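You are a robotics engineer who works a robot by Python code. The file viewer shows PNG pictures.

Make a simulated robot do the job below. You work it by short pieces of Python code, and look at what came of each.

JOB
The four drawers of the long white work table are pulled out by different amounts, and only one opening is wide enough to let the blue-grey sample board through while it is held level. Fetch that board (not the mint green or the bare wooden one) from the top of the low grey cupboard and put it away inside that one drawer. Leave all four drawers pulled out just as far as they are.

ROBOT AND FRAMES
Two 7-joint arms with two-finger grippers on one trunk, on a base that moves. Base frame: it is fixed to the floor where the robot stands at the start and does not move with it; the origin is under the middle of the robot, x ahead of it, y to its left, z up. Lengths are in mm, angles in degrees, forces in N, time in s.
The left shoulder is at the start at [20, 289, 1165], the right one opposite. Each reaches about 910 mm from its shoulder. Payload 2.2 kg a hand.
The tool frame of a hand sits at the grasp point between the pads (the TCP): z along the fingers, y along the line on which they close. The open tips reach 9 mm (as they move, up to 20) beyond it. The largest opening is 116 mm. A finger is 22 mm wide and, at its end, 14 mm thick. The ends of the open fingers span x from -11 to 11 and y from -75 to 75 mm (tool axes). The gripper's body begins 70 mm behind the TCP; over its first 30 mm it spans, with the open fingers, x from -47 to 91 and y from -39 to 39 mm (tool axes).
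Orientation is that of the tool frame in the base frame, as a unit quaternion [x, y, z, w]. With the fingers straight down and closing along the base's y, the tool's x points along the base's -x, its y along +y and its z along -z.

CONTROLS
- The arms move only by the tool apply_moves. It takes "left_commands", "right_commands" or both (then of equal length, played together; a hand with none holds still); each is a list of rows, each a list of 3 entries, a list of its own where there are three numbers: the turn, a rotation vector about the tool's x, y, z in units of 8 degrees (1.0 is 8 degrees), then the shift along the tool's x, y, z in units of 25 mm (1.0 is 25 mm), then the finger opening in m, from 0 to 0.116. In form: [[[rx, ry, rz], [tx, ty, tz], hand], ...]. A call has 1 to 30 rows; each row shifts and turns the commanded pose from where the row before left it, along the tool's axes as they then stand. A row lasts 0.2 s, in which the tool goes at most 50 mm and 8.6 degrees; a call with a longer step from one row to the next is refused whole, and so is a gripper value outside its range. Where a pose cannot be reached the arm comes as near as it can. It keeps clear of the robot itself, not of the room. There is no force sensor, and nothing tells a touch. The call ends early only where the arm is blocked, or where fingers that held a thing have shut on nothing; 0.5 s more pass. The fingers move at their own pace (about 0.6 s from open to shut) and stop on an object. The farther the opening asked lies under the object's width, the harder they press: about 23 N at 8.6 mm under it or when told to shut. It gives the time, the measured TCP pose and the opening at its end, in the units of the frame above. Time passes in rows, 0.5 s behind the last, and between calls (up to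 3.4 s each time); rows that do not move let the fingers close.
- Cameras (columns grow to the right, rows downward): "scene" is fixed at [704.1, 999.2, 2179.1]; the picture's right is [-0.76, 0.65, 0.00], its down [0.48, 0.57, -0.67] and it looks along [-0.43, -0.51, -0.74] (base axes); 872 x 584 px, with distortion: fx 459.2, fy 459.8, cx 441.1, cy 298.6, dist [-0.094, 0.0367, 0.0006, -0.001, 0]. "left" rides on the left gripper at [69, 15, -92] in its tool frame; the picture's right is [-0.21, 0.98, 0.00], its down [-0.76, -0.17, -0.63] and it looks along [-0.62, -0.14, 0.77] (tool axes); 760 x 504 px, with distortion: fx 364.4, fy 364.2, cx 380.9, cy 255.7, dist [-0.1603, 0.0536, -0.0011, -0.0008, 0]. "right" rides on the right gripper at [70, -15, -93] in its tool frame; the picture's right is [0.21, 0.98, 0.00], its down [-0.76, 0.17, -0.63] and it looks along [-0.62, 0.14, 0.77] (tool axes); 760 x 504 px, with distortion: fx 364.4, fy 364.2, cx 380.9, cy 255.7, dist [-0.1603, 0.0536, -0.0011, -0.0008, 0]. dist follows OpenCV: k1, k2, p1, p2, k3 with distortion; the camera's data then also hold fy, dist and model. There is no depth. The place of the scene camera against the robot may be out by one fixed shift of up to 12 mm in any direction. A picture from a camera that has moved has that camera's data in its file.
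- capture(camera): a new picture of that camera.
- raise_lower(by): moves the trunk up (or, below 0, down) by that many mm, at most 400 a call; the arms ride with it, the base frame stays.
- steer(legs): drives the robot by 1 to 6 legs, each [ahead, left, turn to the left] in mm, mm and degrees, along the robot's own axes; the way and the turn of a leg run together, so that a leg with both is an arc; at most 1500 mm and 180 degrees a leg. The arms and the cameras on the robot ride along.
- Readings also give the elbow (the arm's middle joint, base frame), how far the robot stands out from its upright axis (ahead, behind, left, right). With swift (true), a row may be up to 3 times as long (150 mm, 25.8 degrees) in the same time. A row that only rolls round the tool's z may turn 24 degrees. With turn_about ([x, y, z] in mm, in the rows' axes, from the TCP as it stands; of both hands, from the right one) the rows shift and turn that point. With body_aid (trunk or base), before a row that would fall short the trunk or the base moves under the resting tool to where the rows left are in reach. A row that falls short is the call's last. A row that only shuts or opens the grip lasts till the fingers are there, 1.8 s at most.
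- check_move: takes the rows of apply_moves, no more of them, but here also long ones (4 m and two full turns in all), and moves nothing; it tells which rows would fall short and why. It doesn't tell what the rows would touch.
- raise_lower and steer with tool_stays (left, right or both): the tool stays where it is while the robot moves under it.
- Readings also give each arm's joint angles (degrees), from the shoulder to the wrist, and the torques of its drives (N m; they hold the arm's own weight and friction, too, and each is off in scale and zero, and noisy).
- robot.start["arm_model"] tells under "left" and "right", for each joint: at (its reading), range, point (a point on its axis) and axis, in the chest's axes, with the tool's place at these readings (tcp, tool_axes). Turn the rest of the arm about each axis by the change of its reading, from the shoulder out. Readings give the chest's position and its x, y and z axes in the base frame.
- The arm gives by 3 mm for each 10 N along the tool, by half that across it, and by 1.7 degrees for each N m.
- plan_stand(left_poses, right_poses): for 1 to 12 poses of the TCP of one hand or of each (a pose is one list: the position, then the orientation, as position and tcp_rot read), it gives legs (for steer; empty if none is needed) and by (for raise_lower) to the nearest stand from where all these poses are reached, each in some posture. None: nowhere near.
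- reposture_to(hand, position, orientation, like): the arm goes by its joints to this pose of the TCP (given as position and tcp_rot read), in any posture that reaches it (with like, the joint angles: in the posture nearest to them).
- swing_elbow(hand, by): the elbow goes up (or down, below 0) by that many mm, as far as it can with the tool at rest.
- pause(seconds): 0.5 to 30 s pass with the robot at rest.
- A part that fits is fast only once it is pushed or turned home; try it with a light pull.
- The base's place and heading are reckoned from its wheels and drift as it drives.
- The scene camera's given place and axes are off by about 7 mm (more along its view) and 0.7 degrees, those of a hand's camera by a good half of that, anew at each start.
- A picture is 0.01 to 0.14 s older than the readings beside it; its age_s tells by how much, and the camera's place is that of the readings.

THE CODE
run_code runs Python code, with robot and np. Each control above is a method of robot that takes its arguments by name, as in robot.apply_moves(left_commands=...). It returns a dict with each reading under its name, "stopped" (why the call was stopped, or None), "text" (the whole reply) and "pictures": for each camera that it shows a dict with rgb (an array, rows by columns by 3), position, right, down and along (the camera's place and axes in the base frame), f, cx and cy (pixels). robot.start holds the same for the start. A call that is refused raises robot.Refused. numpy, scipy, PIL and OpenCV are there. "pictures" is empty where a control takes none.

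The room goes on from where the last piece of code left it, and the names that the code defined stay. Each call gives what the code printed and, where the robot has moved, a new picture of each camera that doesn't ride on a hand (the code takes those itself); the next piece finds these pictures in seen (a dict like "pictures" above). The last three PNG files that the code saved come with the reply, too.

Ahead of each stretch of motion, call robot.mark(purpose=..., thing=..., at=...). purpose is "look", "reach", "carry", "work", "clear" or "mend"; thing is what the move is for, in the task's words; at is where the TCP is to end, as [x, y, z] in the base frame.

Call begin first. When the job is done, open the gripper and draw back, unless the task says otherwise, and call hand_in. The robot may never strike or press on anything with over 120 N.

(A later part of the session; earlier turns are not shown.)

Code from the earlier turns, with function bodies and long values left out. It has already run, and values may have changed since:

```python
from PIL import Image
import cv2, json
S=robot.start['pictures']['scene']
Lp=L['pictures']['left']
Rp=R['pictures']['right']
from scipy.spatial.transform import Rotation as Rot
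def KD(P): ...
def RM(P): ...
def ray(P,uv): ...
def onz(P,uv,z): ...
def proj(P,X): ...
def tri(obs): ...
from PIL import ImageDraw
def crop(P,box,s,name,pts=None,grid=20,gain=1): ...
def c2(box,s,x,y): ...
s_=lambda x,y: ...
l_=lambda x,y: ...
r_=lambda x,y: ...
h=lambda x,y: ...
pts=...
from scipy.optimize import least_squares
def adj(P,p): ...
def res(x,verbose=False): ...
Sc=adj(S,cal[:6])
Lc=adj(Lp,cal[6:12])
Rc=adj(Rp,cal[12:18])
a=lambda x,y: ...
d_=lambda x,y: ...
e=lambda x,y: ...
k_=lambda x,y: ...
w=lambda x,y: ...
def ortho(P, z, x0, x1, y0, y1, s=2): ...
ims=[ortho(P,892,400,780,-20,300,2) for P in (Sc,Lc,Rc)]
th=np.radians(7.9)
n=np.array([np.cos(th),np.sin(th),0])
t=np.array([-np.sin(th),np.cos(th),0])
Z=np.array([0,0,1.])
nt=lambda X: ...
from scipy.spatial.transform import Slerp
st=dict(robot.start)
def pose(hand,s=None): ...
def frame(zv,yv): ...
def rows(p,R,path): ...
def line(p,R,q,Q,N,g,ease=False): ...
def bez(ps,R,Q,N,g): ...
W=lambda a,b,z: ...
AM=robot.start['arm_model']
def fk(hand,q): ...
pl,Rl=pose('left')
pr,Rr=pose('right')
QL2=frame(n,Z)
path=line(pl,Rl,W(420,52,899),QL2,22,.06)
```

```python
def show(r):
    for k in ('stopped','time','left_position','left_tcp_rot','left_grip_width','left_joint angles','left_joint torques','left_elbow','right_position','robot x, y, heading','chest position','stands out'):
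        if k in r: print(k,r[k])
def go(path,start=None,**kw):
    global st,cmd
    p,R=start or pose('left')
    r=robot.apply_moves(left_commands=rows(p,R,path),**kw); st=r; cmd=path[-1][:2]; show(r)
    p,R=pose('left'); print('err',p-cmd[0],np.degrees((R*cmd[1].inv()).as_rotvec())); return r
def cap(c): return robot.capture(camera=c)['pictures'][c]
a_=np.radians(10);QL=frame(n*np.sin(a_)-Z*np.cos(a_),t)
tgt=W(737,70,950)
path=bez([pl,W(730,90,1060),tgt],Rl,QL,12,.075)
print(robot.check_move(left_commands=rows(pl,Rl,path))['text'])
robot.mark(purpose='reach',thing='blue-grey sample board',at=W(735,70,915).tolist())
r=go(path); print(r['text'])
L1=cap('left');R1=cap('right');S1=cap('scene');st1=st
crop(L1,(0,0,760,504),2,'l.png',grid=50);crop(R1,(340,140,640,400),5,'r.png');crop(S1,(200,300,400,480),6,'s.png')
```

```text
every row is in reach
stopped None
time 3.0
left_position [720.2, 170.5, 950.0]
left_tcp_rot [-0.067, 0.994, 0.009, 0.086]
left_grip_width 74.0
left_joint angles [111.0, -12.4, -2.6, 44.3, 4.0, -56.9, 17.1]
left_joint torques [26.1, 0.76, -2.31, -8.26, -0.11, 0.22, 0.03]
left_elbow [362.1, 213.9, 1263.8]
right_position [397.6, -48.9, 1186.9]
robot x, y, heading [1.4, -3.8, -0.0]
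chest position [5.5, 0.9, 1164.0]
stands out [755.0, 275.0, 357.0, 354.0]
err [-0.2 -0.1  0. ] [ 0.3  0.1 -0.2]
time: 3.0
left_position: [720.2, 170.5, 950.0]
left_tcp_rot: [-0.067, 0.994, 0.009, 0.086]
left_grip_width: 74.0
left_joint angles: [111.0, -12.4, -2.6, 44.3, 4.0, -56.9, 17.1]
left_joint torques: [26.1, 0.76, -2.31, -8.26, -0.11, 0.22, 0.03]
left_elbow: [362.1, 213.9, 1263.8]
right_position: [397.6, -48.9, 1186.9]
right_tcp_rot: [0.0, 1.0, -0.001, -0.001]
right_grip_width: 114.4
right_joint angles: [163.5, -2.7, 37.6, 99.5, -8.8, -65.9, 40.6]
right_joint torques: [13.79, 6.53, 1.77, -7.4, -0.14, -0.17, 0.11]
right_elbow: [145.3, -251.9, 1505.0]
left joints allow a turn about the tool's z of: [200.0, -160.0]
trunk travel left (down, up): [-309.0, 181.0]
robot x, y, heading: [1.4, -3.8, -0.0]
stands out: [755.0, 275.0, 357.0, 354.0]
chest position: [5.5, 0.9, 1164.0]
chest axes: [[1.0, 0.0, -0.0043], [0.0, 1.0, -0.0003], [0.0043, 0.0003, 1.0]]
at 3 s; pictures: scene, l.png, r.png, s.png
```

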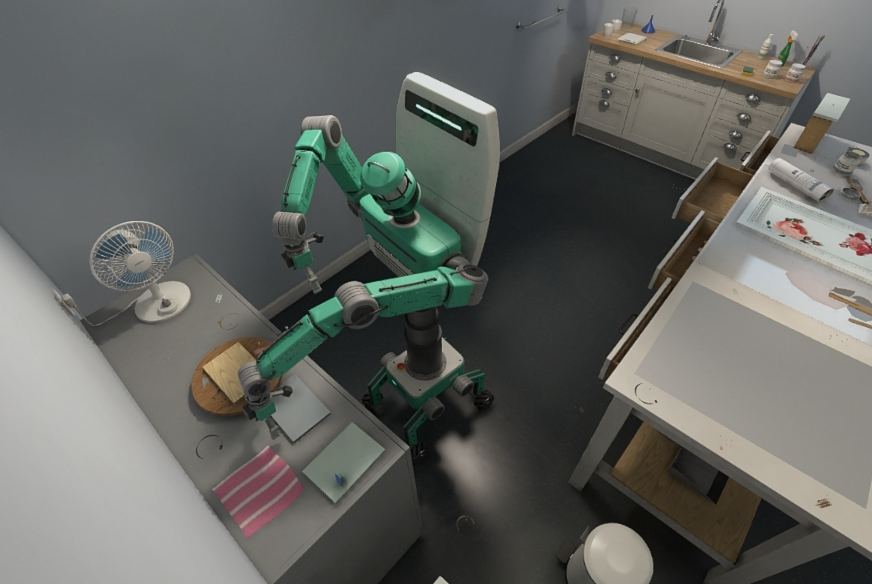

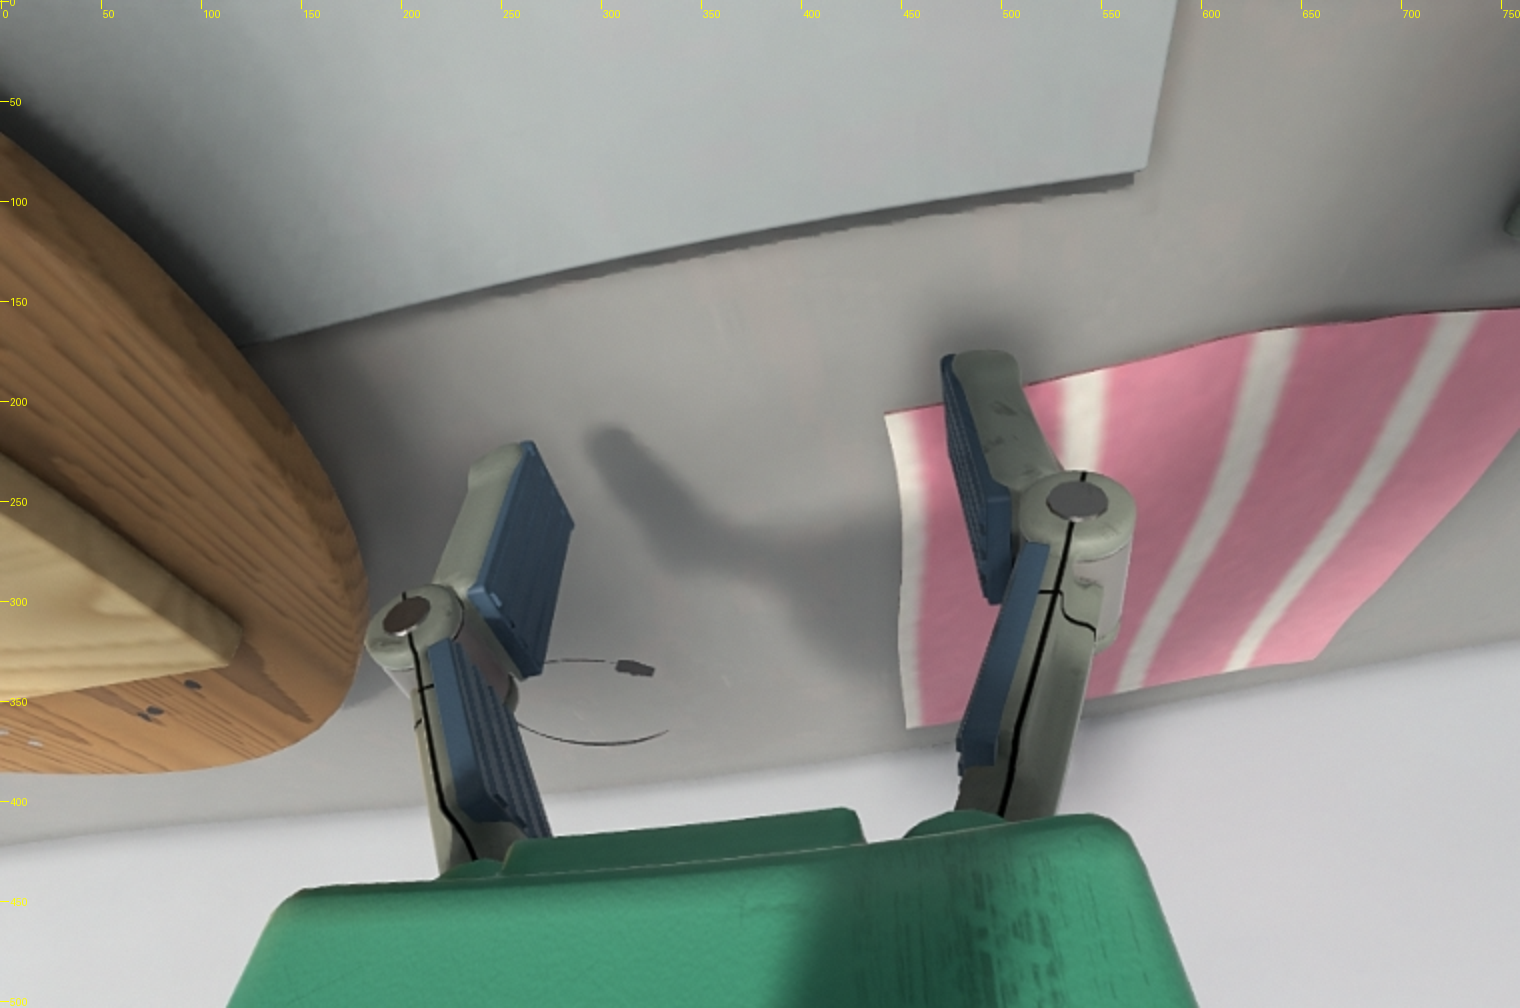

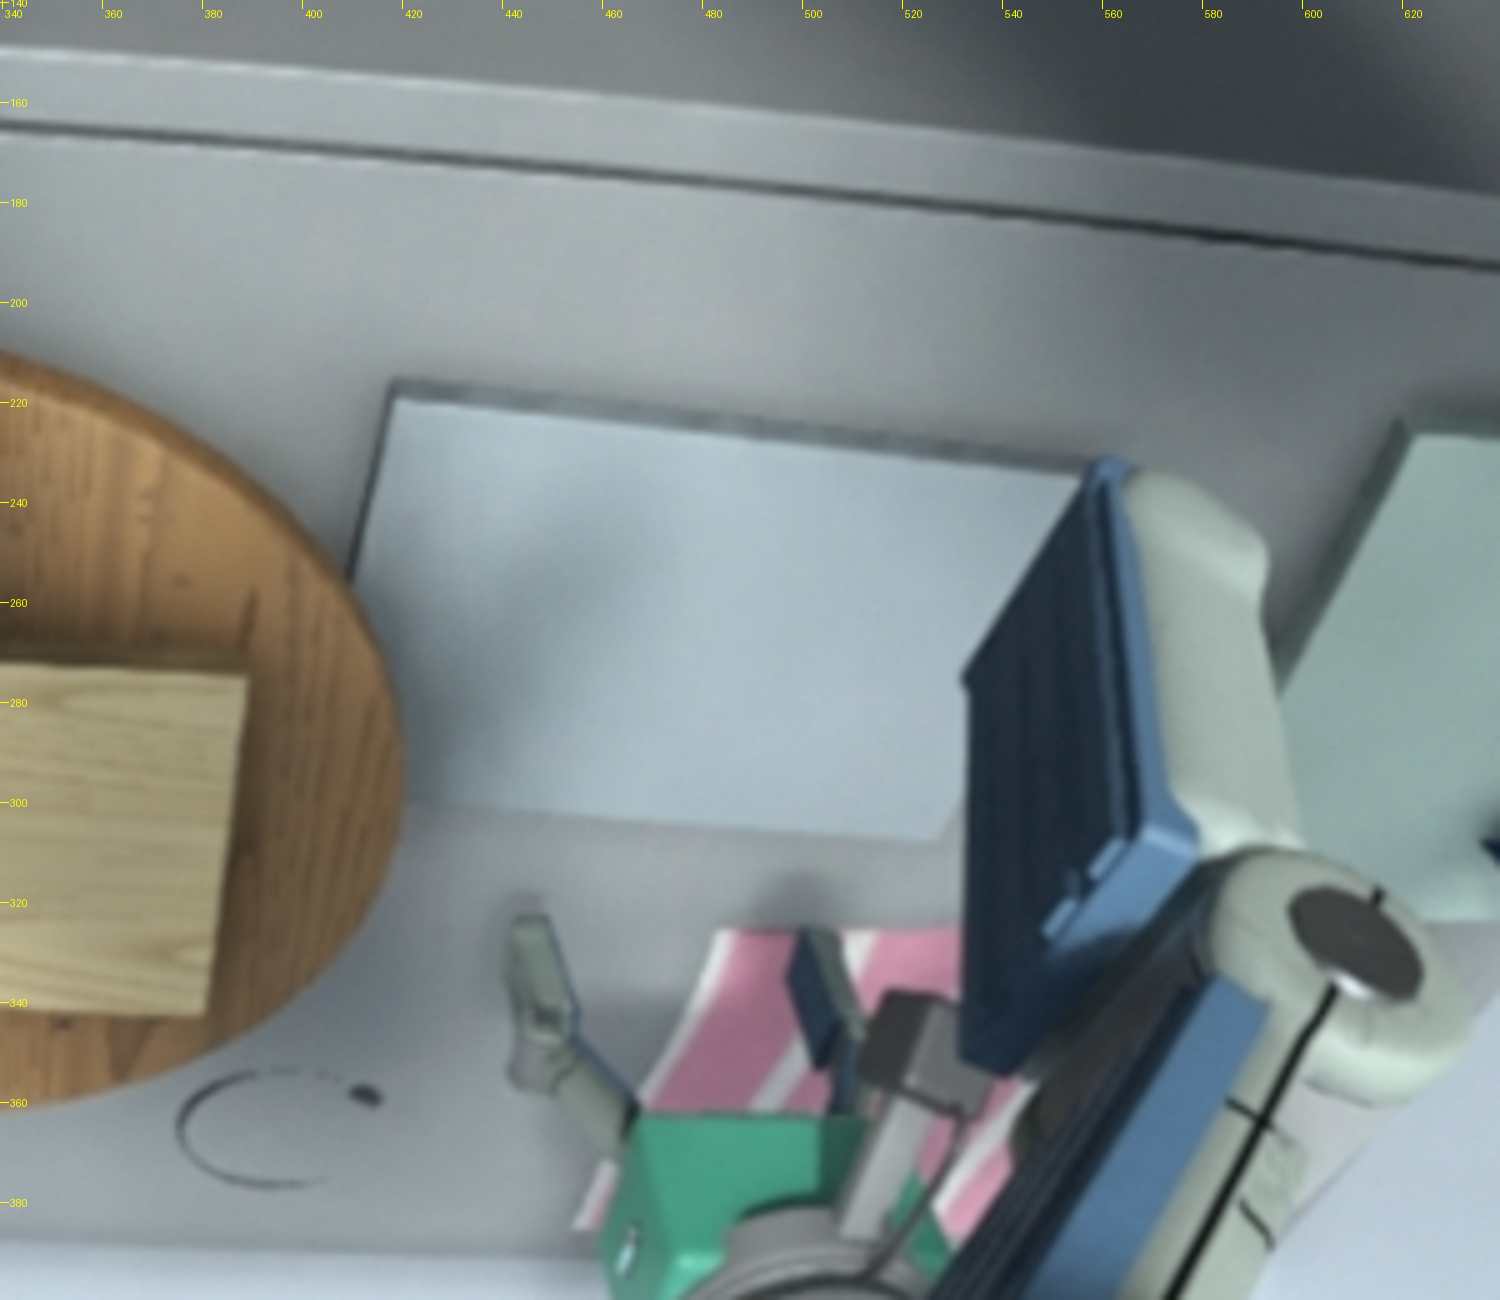

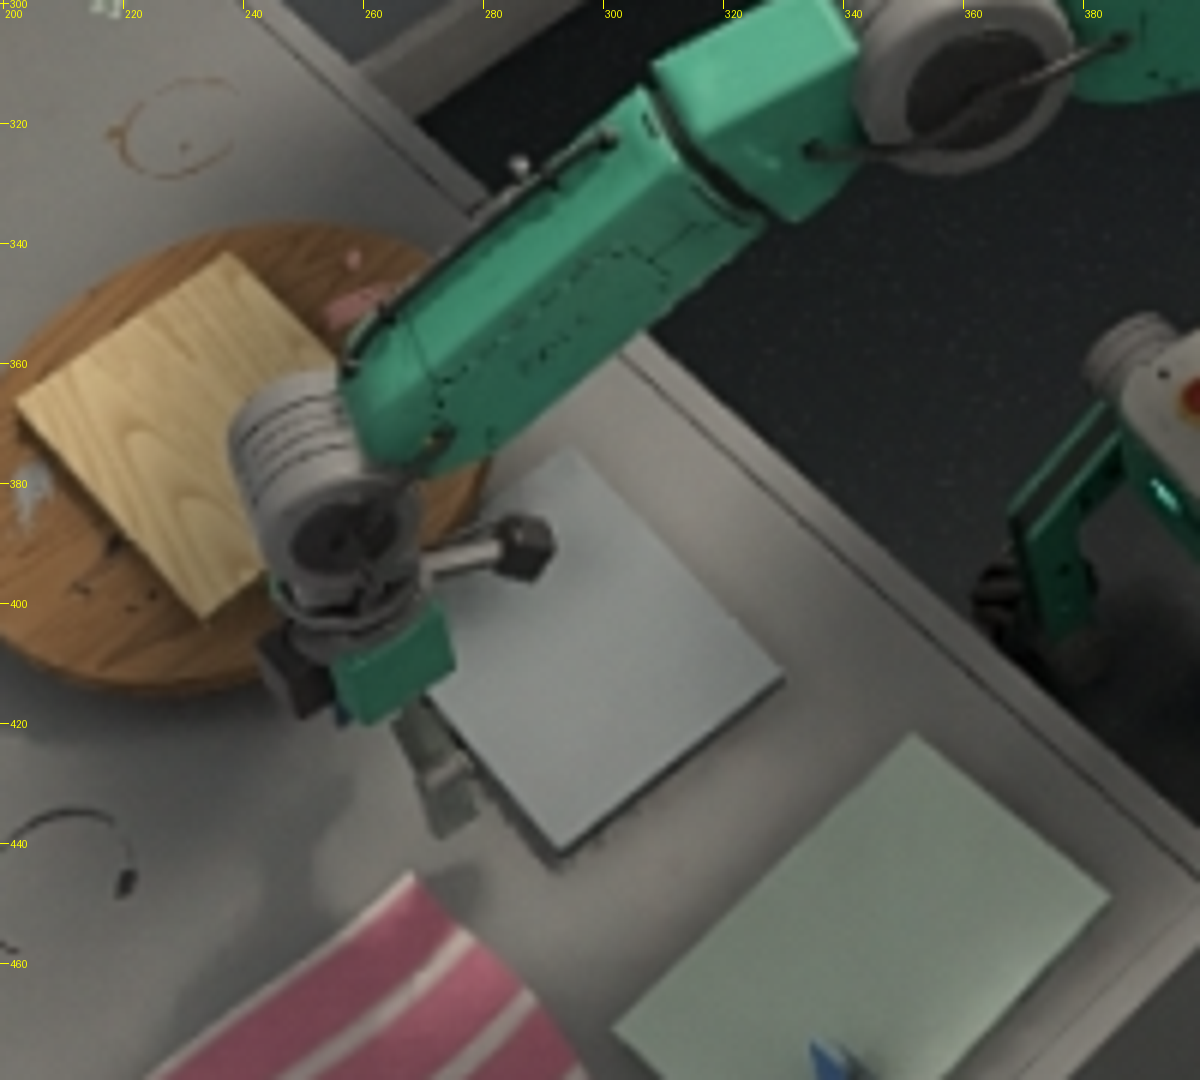

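```python
def adjc(P,p):
    # correction in the camera's own axes
    M=RM(P).T; return adj(P,np.concatenate([M@p[:3],M@p[3:6]]))
for P,c in ((S,0),(S1,0),(Lp,1),(L1,1),(Rp,2),(R1,2)): P['c']=c
r1=lambda x,y:c2((340,140),5,x,y); s1=lambda x,y:c2((200,300),6,x,y)
use={k:list(v) for k,v in pts.items() if k!='cup_corner'}
use['b_fl']+=[(L1,h(1146,168))]
use['cloth']+=[(L1,h(884,414))]
use['cloth2']=[(L1,h(907,728)),(Lp,h(697,781)),(Rp,h(908,770)),(S,s_(192,1017))]
use['blot']=[(L1,h(635,667)),(Lp,h(546,748)),(Rp,h(825,717)),(S,s_(246,764)),(R1,r1(366,1095))]
use['w_fl']=[(L1,h(226,666)),(Rp,h(760,686)),(S,s_(324,499))]
keys=list(use)
p1,Q1=pose('left',st1)
def res2(x,verbose=False):
    C=lambda P:adjc(P,x[6*P['c']:6*P['c']+6])
    r=list(x[:3]/0.5)+list(x[3:6]/8)+list(x[6:9]/.3)+list(x[9:12]/3)+list(x[12:15]/.3)+list(x[15:18]/3)
    for i,k in enumerate(keys):
        X=x[21+3*i:24+3*i]
        e=[proj(C(P),X)[0]-uv for P,uv in use[k]]
        if verbose: print(k,nt(X),e)
        r+=list(np.concatenate(e)/0.6)
    z74,z114,xx=x[18:21]; r+=[(z114-9.4)/.7,(xx-10)/1]
    T=[(L1,p1,Q1,[xx,-37,z74],h(533,441)),(L1,p1,Q1,[-xx,-37,z74],h(574,522)),(L1,p1,Q1,[xx,37,z74],h(941,356)),
       (Lp,pl,Rl,[xx,-57.2,z114],l_(735,636)),(Lp,pl,Rl,[-xx,-57.2,z114],l_(889,872)),(Lp,pl,Rl,[xx,57.2,z114],h(1096,354)),
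       (Rp,pr,Rr,[xx,57.2,z114],r_(1070,550)),(Rp,pr,Rr,[-xx,57.2,z114],r_(913,810)),(Rp,pr,Rr,[xx,-57.2,z114],h(356,316)),
       (R1,p1,Q1,[xx,-37,z74],r1(549,915)),(R1,p1,Q1,[xx,37,z74],r1(801,928))]
    for P,p,Q,v,uv in T:
        e=proj(C(P),p+Q.apply(v))[0]-uv
        if verbose: print('tip',e)
        r+=list(e/1.2)
    return np.array(r)
x0=np.concatenate([np.zeros(18),[16,9,10]]+[tri(use[k])[0] for k in keys])
sol=least_squares(res2,x0,loss='soft_l1',f_scale=2)
np.set_printoptions(precision=2,suppress=True)
print(sol.x[:18].reshape(3,6),sol.x[18:21]);np.set_printoptions(precision=1,suppress=True);res2(sol.x,True)
cal=sol.x[:18].reshape(3,6).copy()
```

```text
[[ -0.25  -0.87   0.64 -11.     2.74   4.26]
 [ -0.45   0.29   0.35   1.17  -3.02   1.71]
 [ -1.     0.18  -0.14   1.92   0.15  14.71]] [16.13  8.79  9.69]
b_nr [573.  -40.  902.7] [array([-0.1,  0.2]), array([-0.1, -0.3]), array([-0.1,  0.3])]
b_nl [580.7 158.2 903.2] [array([0.1, 0.1]), array([-0.,  0.])]
b_fl [720.3 151.3 902.7] [array([-0.1, -0.3]), array([0.4, 0.3]), array([-0.8, -0. ]), array([ 0.1, -0.2])]
m_nr [558.9 232.5 901.6] [array([0.1, 0.3]), array([-0.1,  0.2]), array([ 0.1, -0.2])]
m_nl [550.7 370.2 900.8] [array([ 0.1, -0.1]), array([0. , 0.2]), array([ 0.1, -0.2])]
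m_fr [757.3 243.4 901.7] [array([-0.2, -0.2]), array([ 0.1, -0.1])]
m_fl [749.8 380.6 900.8] [array([-0.1, -0. ]), array([ 0., -0.])]
cloth [776.6  98.6 894.5] [array([-0.2, -0.1]), array([-0.3, -0.2]), array([-0.5, -0.2]), array([0.2, 0.1])]
cup_gap [513.4 414.5 888. ] [array([0.1, 0.1]), array([-0.1,  0. ]), array([0., 0.])]
w_nl [635.  -70.5 937.8] [array([-0. ,  0.7]), array([-0.3, -0.4]), array([-0.1,  0.4])]
w_fr [ 773.3 -268.2  940.1] [array([-0.2, -0.8]), array([0.2, 0.3]), array([ 0.1, -0.4])]
w_nr [ 635.7 -267.9  938.8] [array([0.6, 0.5]), array([-0. , -0.1]), array([-0.2,  0.2])]
doorgap [ 513.4 -229.   890.7] [array([-0.6, -0.2]), array([ 0.1, -0.1])]
hand1 [ 457.5 -183.5  844.9] [array([0., 0.]), array([-0.,  0.])]
cloth2 [963.6  92.8 895.6] [array([-0.1, -0.1]), array([0.3, 0.7]), array([-0.2, -0.1]), array([ 0.5, -0.1])]
blot [879.7  -3.1 892.7] [array([-0.1, -0. ]), array([0.1, 0.1]), array([-0.4, -0.1]), array([-0. ,  0.2]), array([0.6, 0.2])]
w_fl [772.8 -69.9 940.4] [array([ 0., -0.]), array([-0. ,  0.1]), array([-0. , -0.2])]
tip [-5.7 -1.8]
tip [-5.5 -1.2]
tip [ 3.5 -1.4]
tip [2.6 1. ]
tip [2.6 0.7]
tip [-3.   3.3]
tip [ 0.6 -0.5]
tip [-1.4  0. ]
tip [ 0.5 -0. ]
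tip [4.9 1.8]
tip [2.9 1.3]
at 3 s; pictures: none, as the robot has not moved
```

```python
def res3(x,verbose=False):
    C=lambda P:adjc(P,x[6*P['c']:6*P['c']+6])
    r=list(x[:3]/0.6)+list(x[3:6]/8)+list(x[6:9]/.35)+list(x[9:12]/3)+list(x[12:15]/.35)+list(x[15:18]/np.array([3,3,5]))
    for i,k in enumerate(keys):
        X=x[24+3*i:27+3*i]
        e=[proj(C(P),X)[0]-uv for P,uv in use[k]]
        if verbose: print(k,nt(X),np.abs(e).max().round(1))
        r+=list(np.concatenate(e)/0.6)
    Xs={k:x[24+3*i:27+3*i] for i,k in enumerate(keys)}
    for g in (['b_nr','b_nl','b_fl','m_nr','m_nl','m_fr','m_fl'],['w_nl','w_fr','w_nr','w_fl'],['cup_gap','doorgap'],['cloth','cloth2']):
        zz=np.array([Xs[k][2] for k in g]); r+=list((zz-zz.mean())/.7)
    z74,z114,xx,ya,yb,yc=x[18:24]; r+=[(z114-9.4)/1,(xx-10)/1,(ya-37)/2,(yb-57.2)/2,(yc-57.2)/2]
    T=[(L1,p1,Q1,[xx,-ya,z74],h(533,441)),(L1,p1,Q1,[-xx,-ya,z74],h(574,522)),(L1,p1,Q1,[xx,ya,z74],h(941,356)),
       (Lp,pl,Rl,[xx,-yb,z114],l_(735,636)),(Lp,pl,Rl,[-xx,-yb,z114],l_(889,872)),(Lp,pl,Rl,[xx,yb,z114],h(1096,354)),
       (Rp,pr,Rr,[xx,yc,z114],r_(1070,550)),(Rp,pr,Rr,[-xx,yc,z114],r_(913,810)),(Rp,pr,Rr,[xx,-yc,z114],h(356,316)),
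       (R1,p1,Q1,[xx,-ya,z74],r1(549,915)),(R1,p1,Q1,[xx,ya,z74],r1(801,928))]
    for P,p,Q,v,uv in T:
        e=proj(C(P),p+Q.apply(v))[0]-uv
        if verbose: print('tip',e)
        r+=list(e/1.5)
    return np.array(r)
x0=np.concatenate([np.zeros(18),[16,9,10,37,57,57]]+[tri(use[k])[0] for k in keys])
sol=least_squares(res3,x0)
np.set_printoptions(precision=2,suppress=True)
print(sol.x[:18].reshape(3,6),sol.x[18:24]);np.set_printoptions(precision=1,suppress=True);res3(sol.x,True)
cal=sol.x[:18].reshape(3,6).copy()
for P,p,Q in ((Lp,pl,Rl),(L1,p1,Q1),(Rp,pr,Rr)): print(Q.inv().apply(P['position']-p))
```

```text
[[-0.17 -0.89  0.67 -6.96 -0.13  3.32]
 [-0.29  0.16  0.42  1.41 -2.26 -4.96]
 [-0.8   0.26  0.    1.82  0.97  7.27]] [15.66  9.24 10.25 37.19 61.58 61.41]
b_nr [568.3 -39.6 907.2] 0.3
b_nl [576.5 158.7 907.1] 0.3
b_fl [715.8 152.2 907.3] 0.7
m_nr [554.4 233.8 907. ] 0.3
m_nl [546.3 371.4 907. ] 0.1
m_fr [752.5 244.3 907. ] 0.2
m_fl [744.6 381.4 906.9] 0.3
cloth [771.7  99.3 899.2] 0.4
cup_gap [509.1 415.7 894.4] 0.3
w_nl [630.  -70.  943.1] 0.6
w_fr [ 768.4 -268.6  943.9] 0.8
w_nr [ 630.4 -267.8  943.5] 0.7
doorgap [ 508.5 -229.1  894.5] 0.6
hand1 [ 452.3 -183.3  849.1] 0.1
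cloth2 [959.   93.  899.5] 0.6
blot [875.2  -2.9 896.7] 0.6
w_fl [768.6 -70.2 944.3] 0.3
tip [-1.1 -1.4]
tip [-0.9 -0.3]
tip [-0.8  0.4]
tip [0.9 0.6]
tip [1.  0.4]
tip [0.6 1.2]
tip [ 0.5 -0.9]
tip [-0.9 -0.7]
tip [0.1 0.3]
tip [3.7 1.2]
tip [1.3 0.6]
[ 69.3  16.8 -91.5]
[ 68.1  17.1 -92.4]
[ 70.  -16.  -91.8]
at 3 s; pictures: none, as the robot has not moved
```

```python
C=lambda P,c:adjc(P,cal[c])
ns=[(736,936),(734,923),(731,916),(724,916),(714,916),(698,916),(678,916),(658,916),(638,916),(620,916),(607,916),(600,916),(598,916)]
path=[(W(a,70,z),QL,.075) for a,z in ns]
robot.mark(purpose='work',thing='blue-grey sample board',at=path[-1][0].tolist())
r=go(path,cmd)
L2=cap('left');R2=cap('right');S2=cap('scene');st2=st
crop(L2,(0,0,760,504),2,'l.png',grid=50);crop(R2,(380,100,680,360),5,'r.png');crop(S2,(220,300,420,480),6,'s.png')
```

```text
stopped None
time 6.0
left_position [586.1, 152.3, 919.2]
left_tcp_rot [-0.069, 0.993, 0.008, 0.093]
left_grip_width 74.4
left_joint angles [129.7, -15.9, 5.2, 88.7, 3.3, -29.6, 21.2]
left_joint torques [14.84, 2.51, -0.85, -2.41, -0.04, -1.22, -0.03]
left_elbow [310.3, 188.0, 1366.0]
right_position [397.7, -48.8, 1187.3]
robot x, y, heading [1.4, -3.8, -0.0]
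chest position [4.3, -0.1, 1164.6]
stands out [619.0, 275.0, 359.0, 354.0]
err [3.4 0.8 3.2] [ 0.3 -0.7  0.1]
at 6 s; pictures: scene, l.png, r.png, s.png
```

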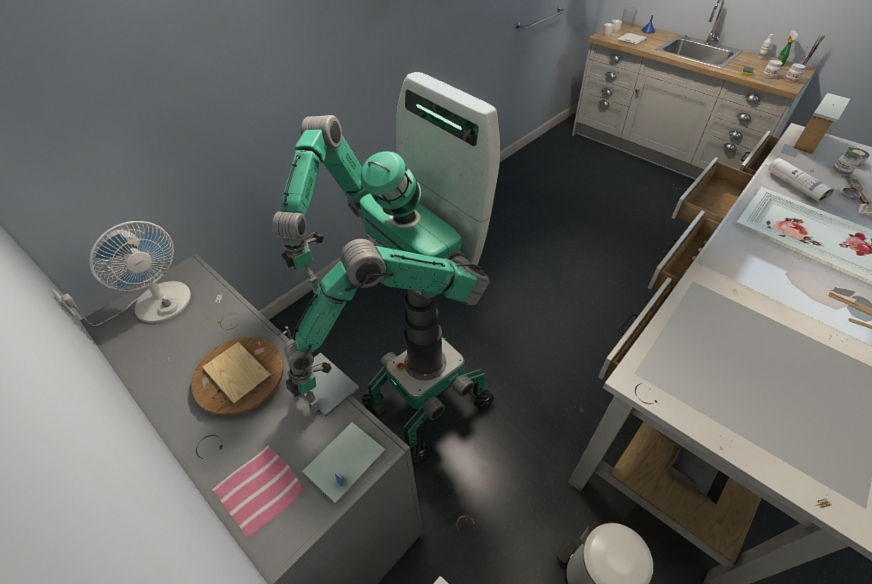

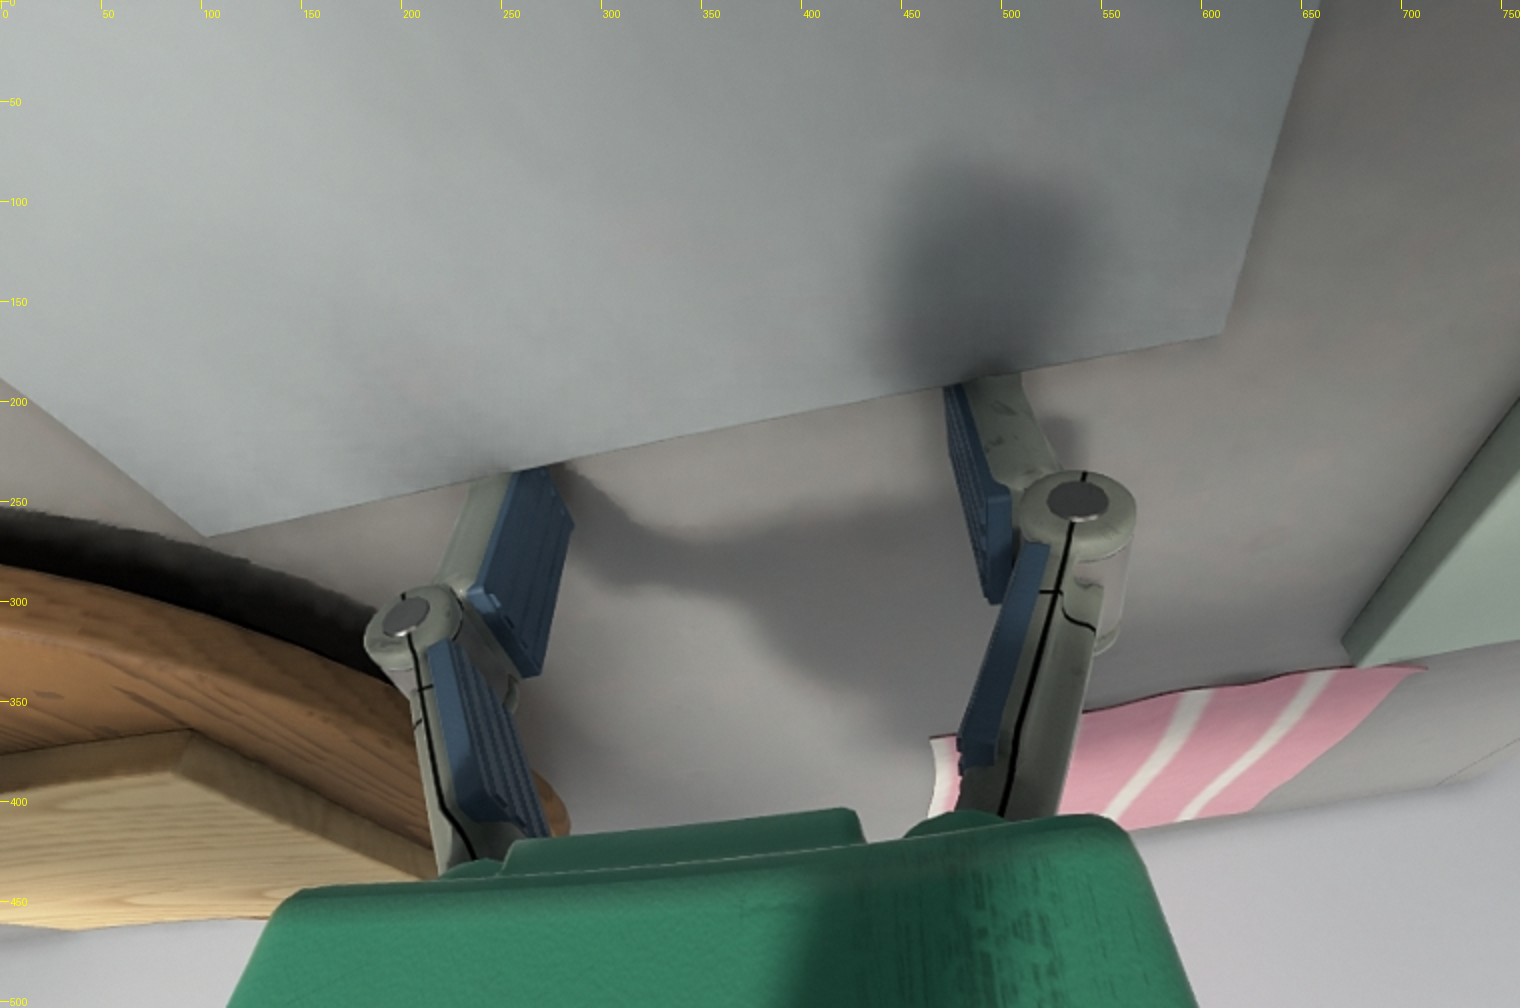

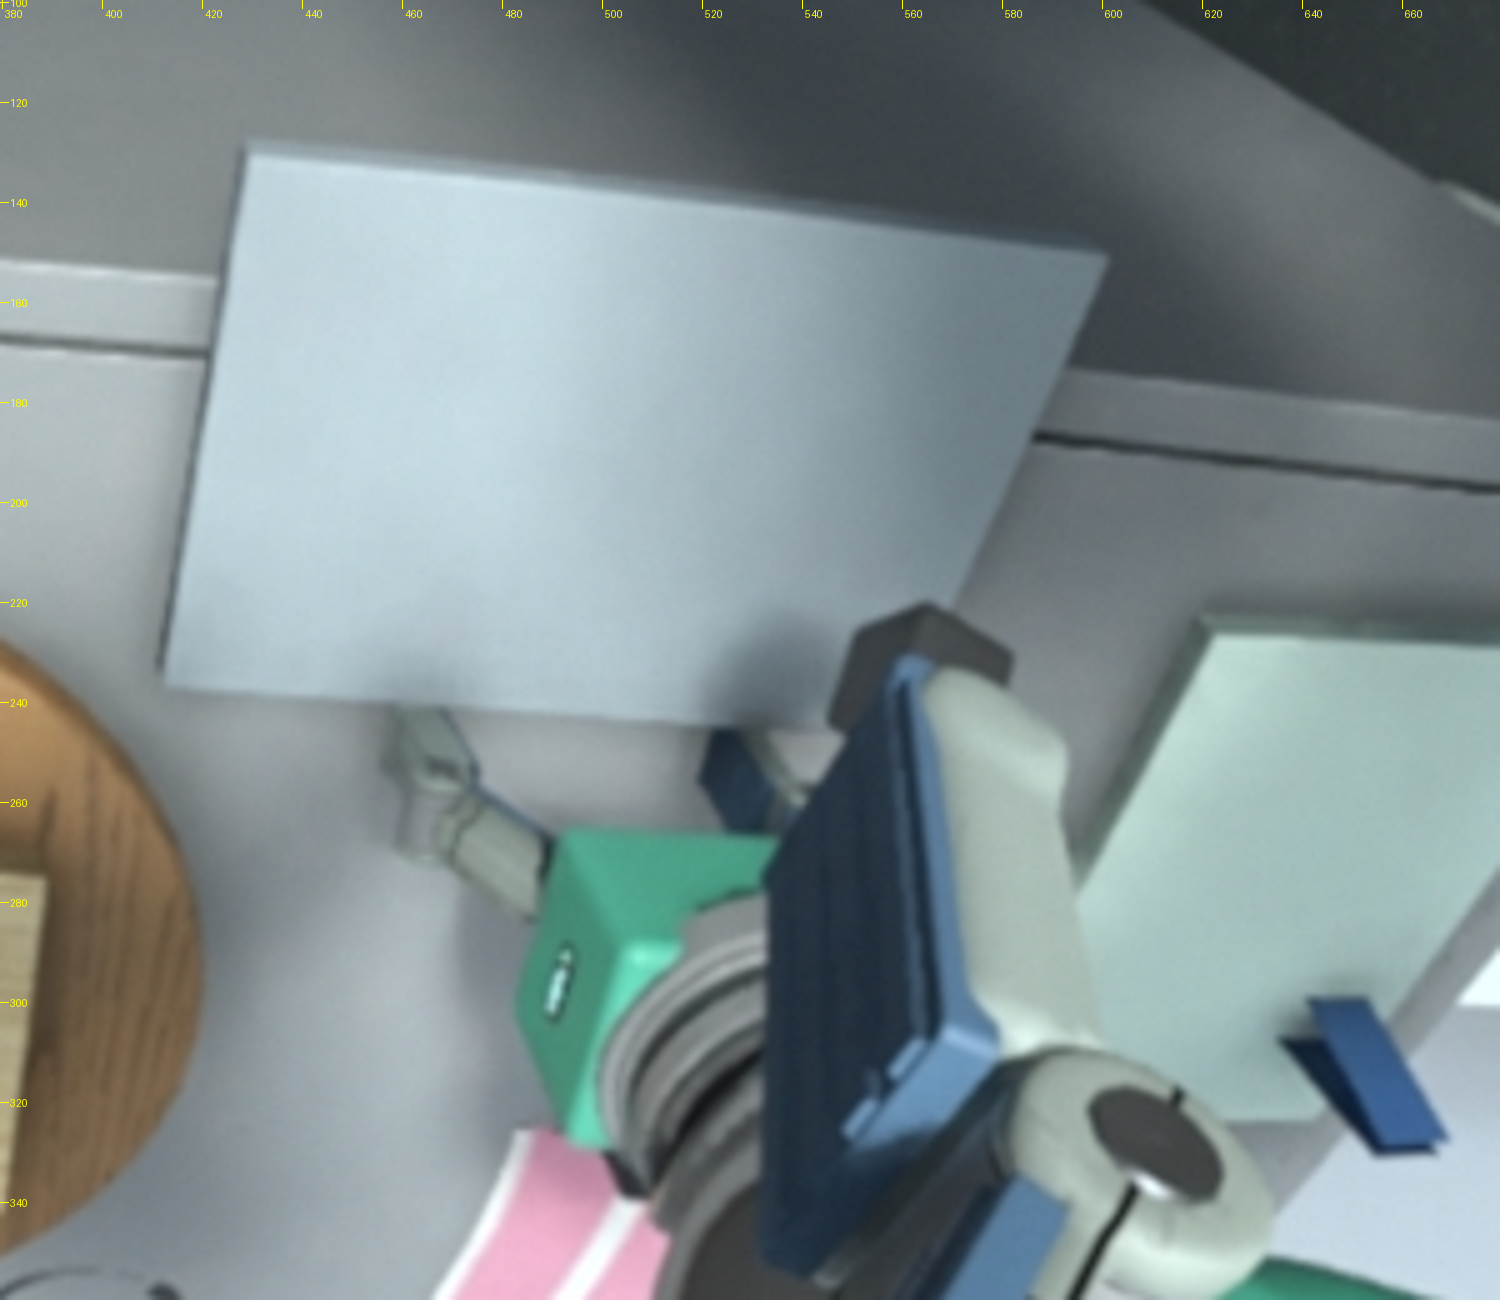

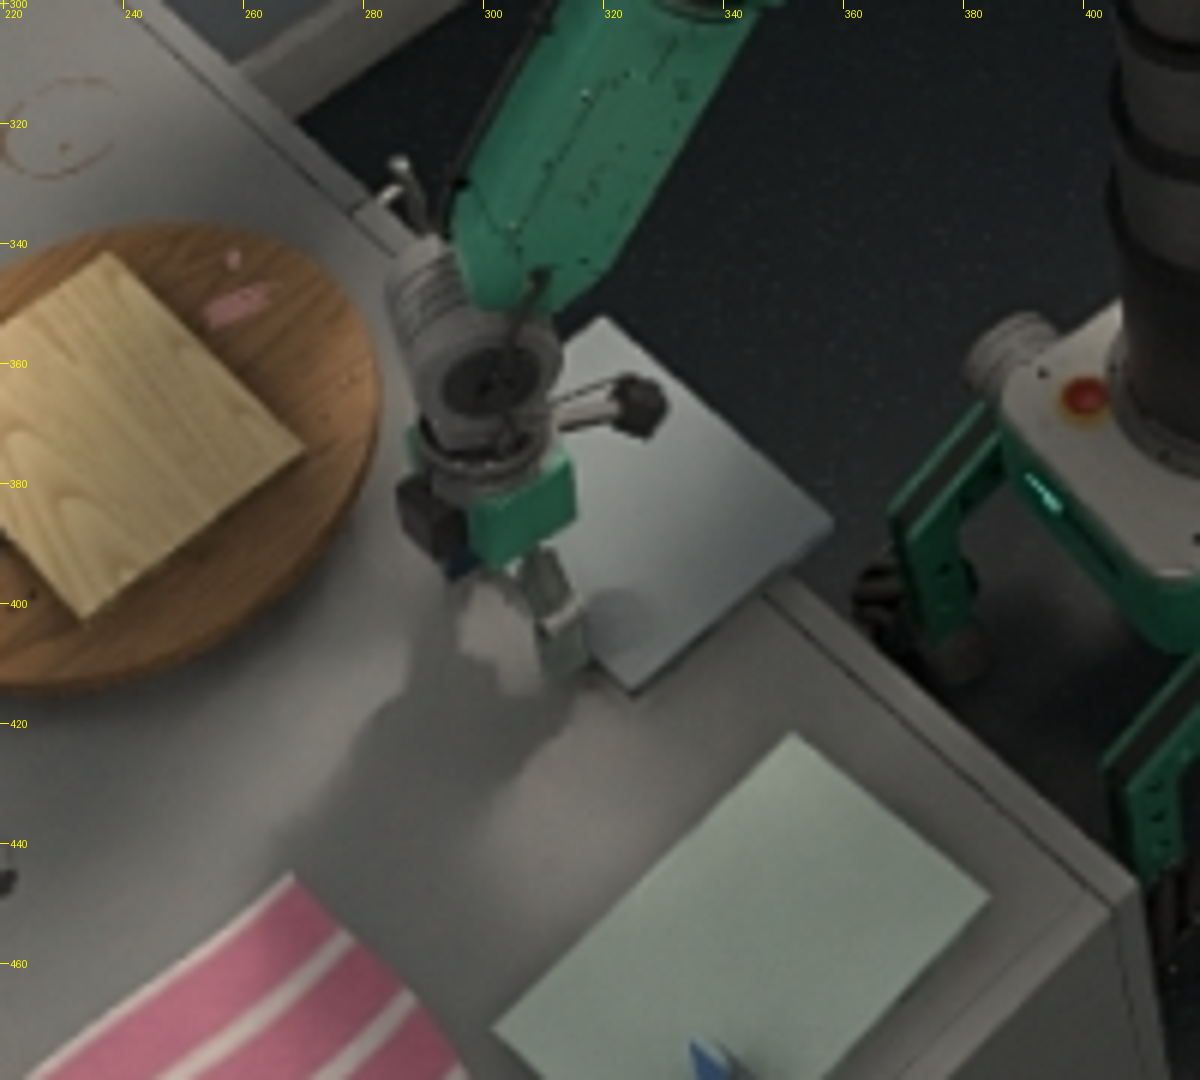

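```python
for P,c in ((S2,0),(L2,1),(R2,2)): P['c']=c
r2=lambda x,y:c2((380,100),5,x,y); s2=lambda x,y:c2((220,300),6,x,y)
use['c_nr']=[(R2,r2(247,156)),(S2,s2(604,316))]
use['c_nl']=[(R2,r2(1110,257)),(S2,s2(834,521))]
use['c_fr']=[(R2,r2(164,686)),(L2,h(205,538))]
use['c_fl']=[(S2,s2(632,691)),(L2,h(1223,333))]
use['cloth']+=[(L2,h(929,738))]
use['m_fr']+=[(L2,h(1356,667))]
use['w_nl']+=[(L2,h(174,771))]
keys=list(use)
def res4(x,verbose=False):
    r=list(res3(x,verbose)); Xs={k:x[24+3*i:27+3*i] for i,k in enumerate(keys)}
    r+=[(Xs[k][2]-Xs['b_fl'][2])/.7 for k in ('c_nr','c_nl','c_fr','c_fl')]
    r+=[(Xs['blot'][2]-900.5)/1.5]
    return np.array(r)
x0=np.concatenate([sol.x[:24]]+[tri(use[k])[0] for k in keys])
sol=least_squares(res4,x0)
np.set_printoptions(precision=2,suppress=True)
print(sol.x[:18].reshape(3,6),sol.x[18:24]);np.set_printoptions(precision=1,suppress=True);res4(sol.x,True)
cal=sol.x[:18].reshape(3,6).copy()
for p in [(100,266),(1200,381)]: print('door',nt(onz(C(R2,2),r2(*p),897)))
for p in [(100,347),(1200,452)]: print('gap',nt(onz(C(R2,2),r2(*p),898)))
QG=frame(n,Z)
p,R=cmd
for npre in (420,428):
    path=line(p,R,W(604,70,960),R,2,.075)+bez([W(604,70,960),W(520,90,1030),W(npre-10,70,1010),W(npre,58,908)],R,QG,20,.06)+line(W(npre,58,908),QG,W(460,58,906),QG,2,.06)
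    print(robot.check_move(left_commands=rows(p,R,path))['text'])
print(robot.plan_stand(left_poses=[W(415,58,906).tolist()+QG.as_quat().tolist(),W(460,58,906).tolist()+QG.as_quat().tolist()])['text'])
```

```text
[[-0.12 -0.84  0.6  -7.42 -0.55 -0.65]
 [-0.25  0.28  0.47  1.12 -1.62 -6.65]
 [-0.77  0.28  0.02  1.77  1.45  6.02]] [14.98  8.68 10.31 37.49 62.16 61.83]
b_nr [568.  -39.4 907.8] 0.3
b_nl [576.2 159.  907.8] 0.3
b_fl [715.4 152.9 907.9] 0.5
m_nr [554.1 234.2 907.7] 0.4
m_nl [546.  372.2 907.7] 0.2
m_fr [752.4 245.1 907.6] 0.4
m_fl [744.9 382.3 907.7] 0.2
cloth [772.7  99.5 898.4] 1.0
cup_gap [508.6 416.6 895.2] 0.2
w_nl [629.8 -70.1 943.1] 0.7
w_fr [ 768.7 -268.9  944.1] 0.7
w_nr [ 630.5 -268.1  943.7] 0.8
doorgap [ 508.1 -229.2  895.2] 0.5
hand1 [ 451.7 -183.3  850.1] 0.2
cloth2 [960.2  93.4 899.7] 0.6
blot [874.7  -2.6 897.9] 0.8
w_fl [768.3 -70.6 945.1] 0.6
c_nr [455.6 -45.3 907.8] 0.2
c_nl [456.1 154.1 907.6] 0.6
c_fr [594.7 -44.4 908. ] 0.4
c_fl [594.2 154.2 907.9] 0.0
tip [-1.  -1.3]
tip [-0.9 -0.3]
tip [-0.8  0.4]
tip [1.  0.5]
tip [0.9 0.1]
tip [0.5 0.8]
tip [ 0.5 -0.9]
tip [-0.9 -0.8]
tip [0.2 0.4]
tip [3.3 1.1]
tip [1.3 0.5]
door [487.6 -72.2 897. ]
door [487.7 199.9 897. ]
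gap [506.8 -70.1 898. ]
gap [506.2 208.9 898. ]
left hand would fall short: row 20, 21, 22 (row 20: the arm would meet the robot's body; short by 5.0 mm and 2.0 degrees; another posture of the arm reaches the last pose; with body_aid the robot looks for a place from which the rows are in reach)
left hand would fall short: row 21, 22 (row 21: the arm would meet the robot's body; short by 6.0 mm and 2.0 degrees; another posture of the arm reaches the last pose; with body_aid the robot looks for a place from which the rows are in reach)
legs: []
by: 0.0
at 6 s; pictures: scene
```

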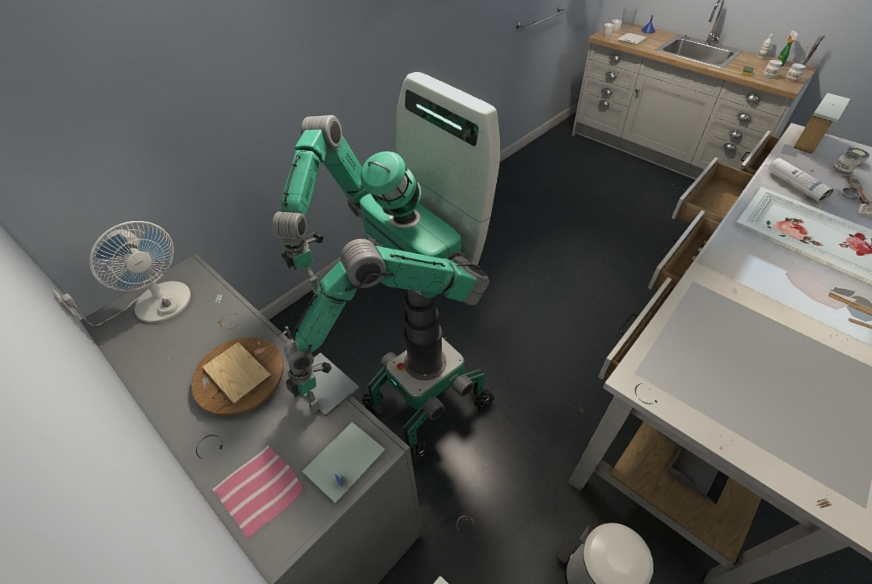

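```python
path=[(W(a,70,z),QL,.075) for a,z in [(597,919.5),(594,920),(594,920.5),(597,930),(599,955),(598,980),(597,990)]]
robot.mark(purpose='work',thing='blue-grey sample board',at=path[-1][0].tolist())
r=go(path,cmd)
L3=cap('left');R3=cap('right');S3=cap('scene');st3=st
crop(L3,(0,0,760,504),2,'l.png',grid=50);crop(R3,(380,100,680,360),5,'r.png')
X=np.array([1.,0,0]);Y=np.array([0,1.,0])
p,R=pose('left');Qg=frame(X,Z)
for back in (140,180):
    g=np.array([456+back,170,905.])
    path=bez([p,g+[-60,0,60],g+[-50,0,0]],R,Qg,18,.06)+line(g+[-50,0,0],Qg,g,Qg,2,.06)
    print(robot.check_move(left_commands=rows(p,R,path))['text'])
```

```text
stopped None
time 8.4
left_position [579.8, 150.9, 991.2]
left_tcp_rot [-0.067, 0.994, 0.008, 0.087]
left_grip_width 73.9
left_joint angles [138.0, -14.8, 6.7, 89.7, 3.5, -37.4, 20.6]
left_joint torques [20.6, 4.94, -2.9, -7.12, -0.25, 0.17, 0.06]
left_elbow [278.5, 193.5, 1406.5]
right_position [397.9, -48.8, 1187.2]
robot x, y, heading [1.4, -3.8, -0.0]
chest position [4.5, -0.1, 1164.6]
stands out [615.0, 275.0, 359.0, 354.0]
err [-1.9 -0.5  1.2] [ 0.2  0.  -0.2]
every row is in reach
every row is in reach
at 8 s; pictures: scene, l.png, r.png
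```

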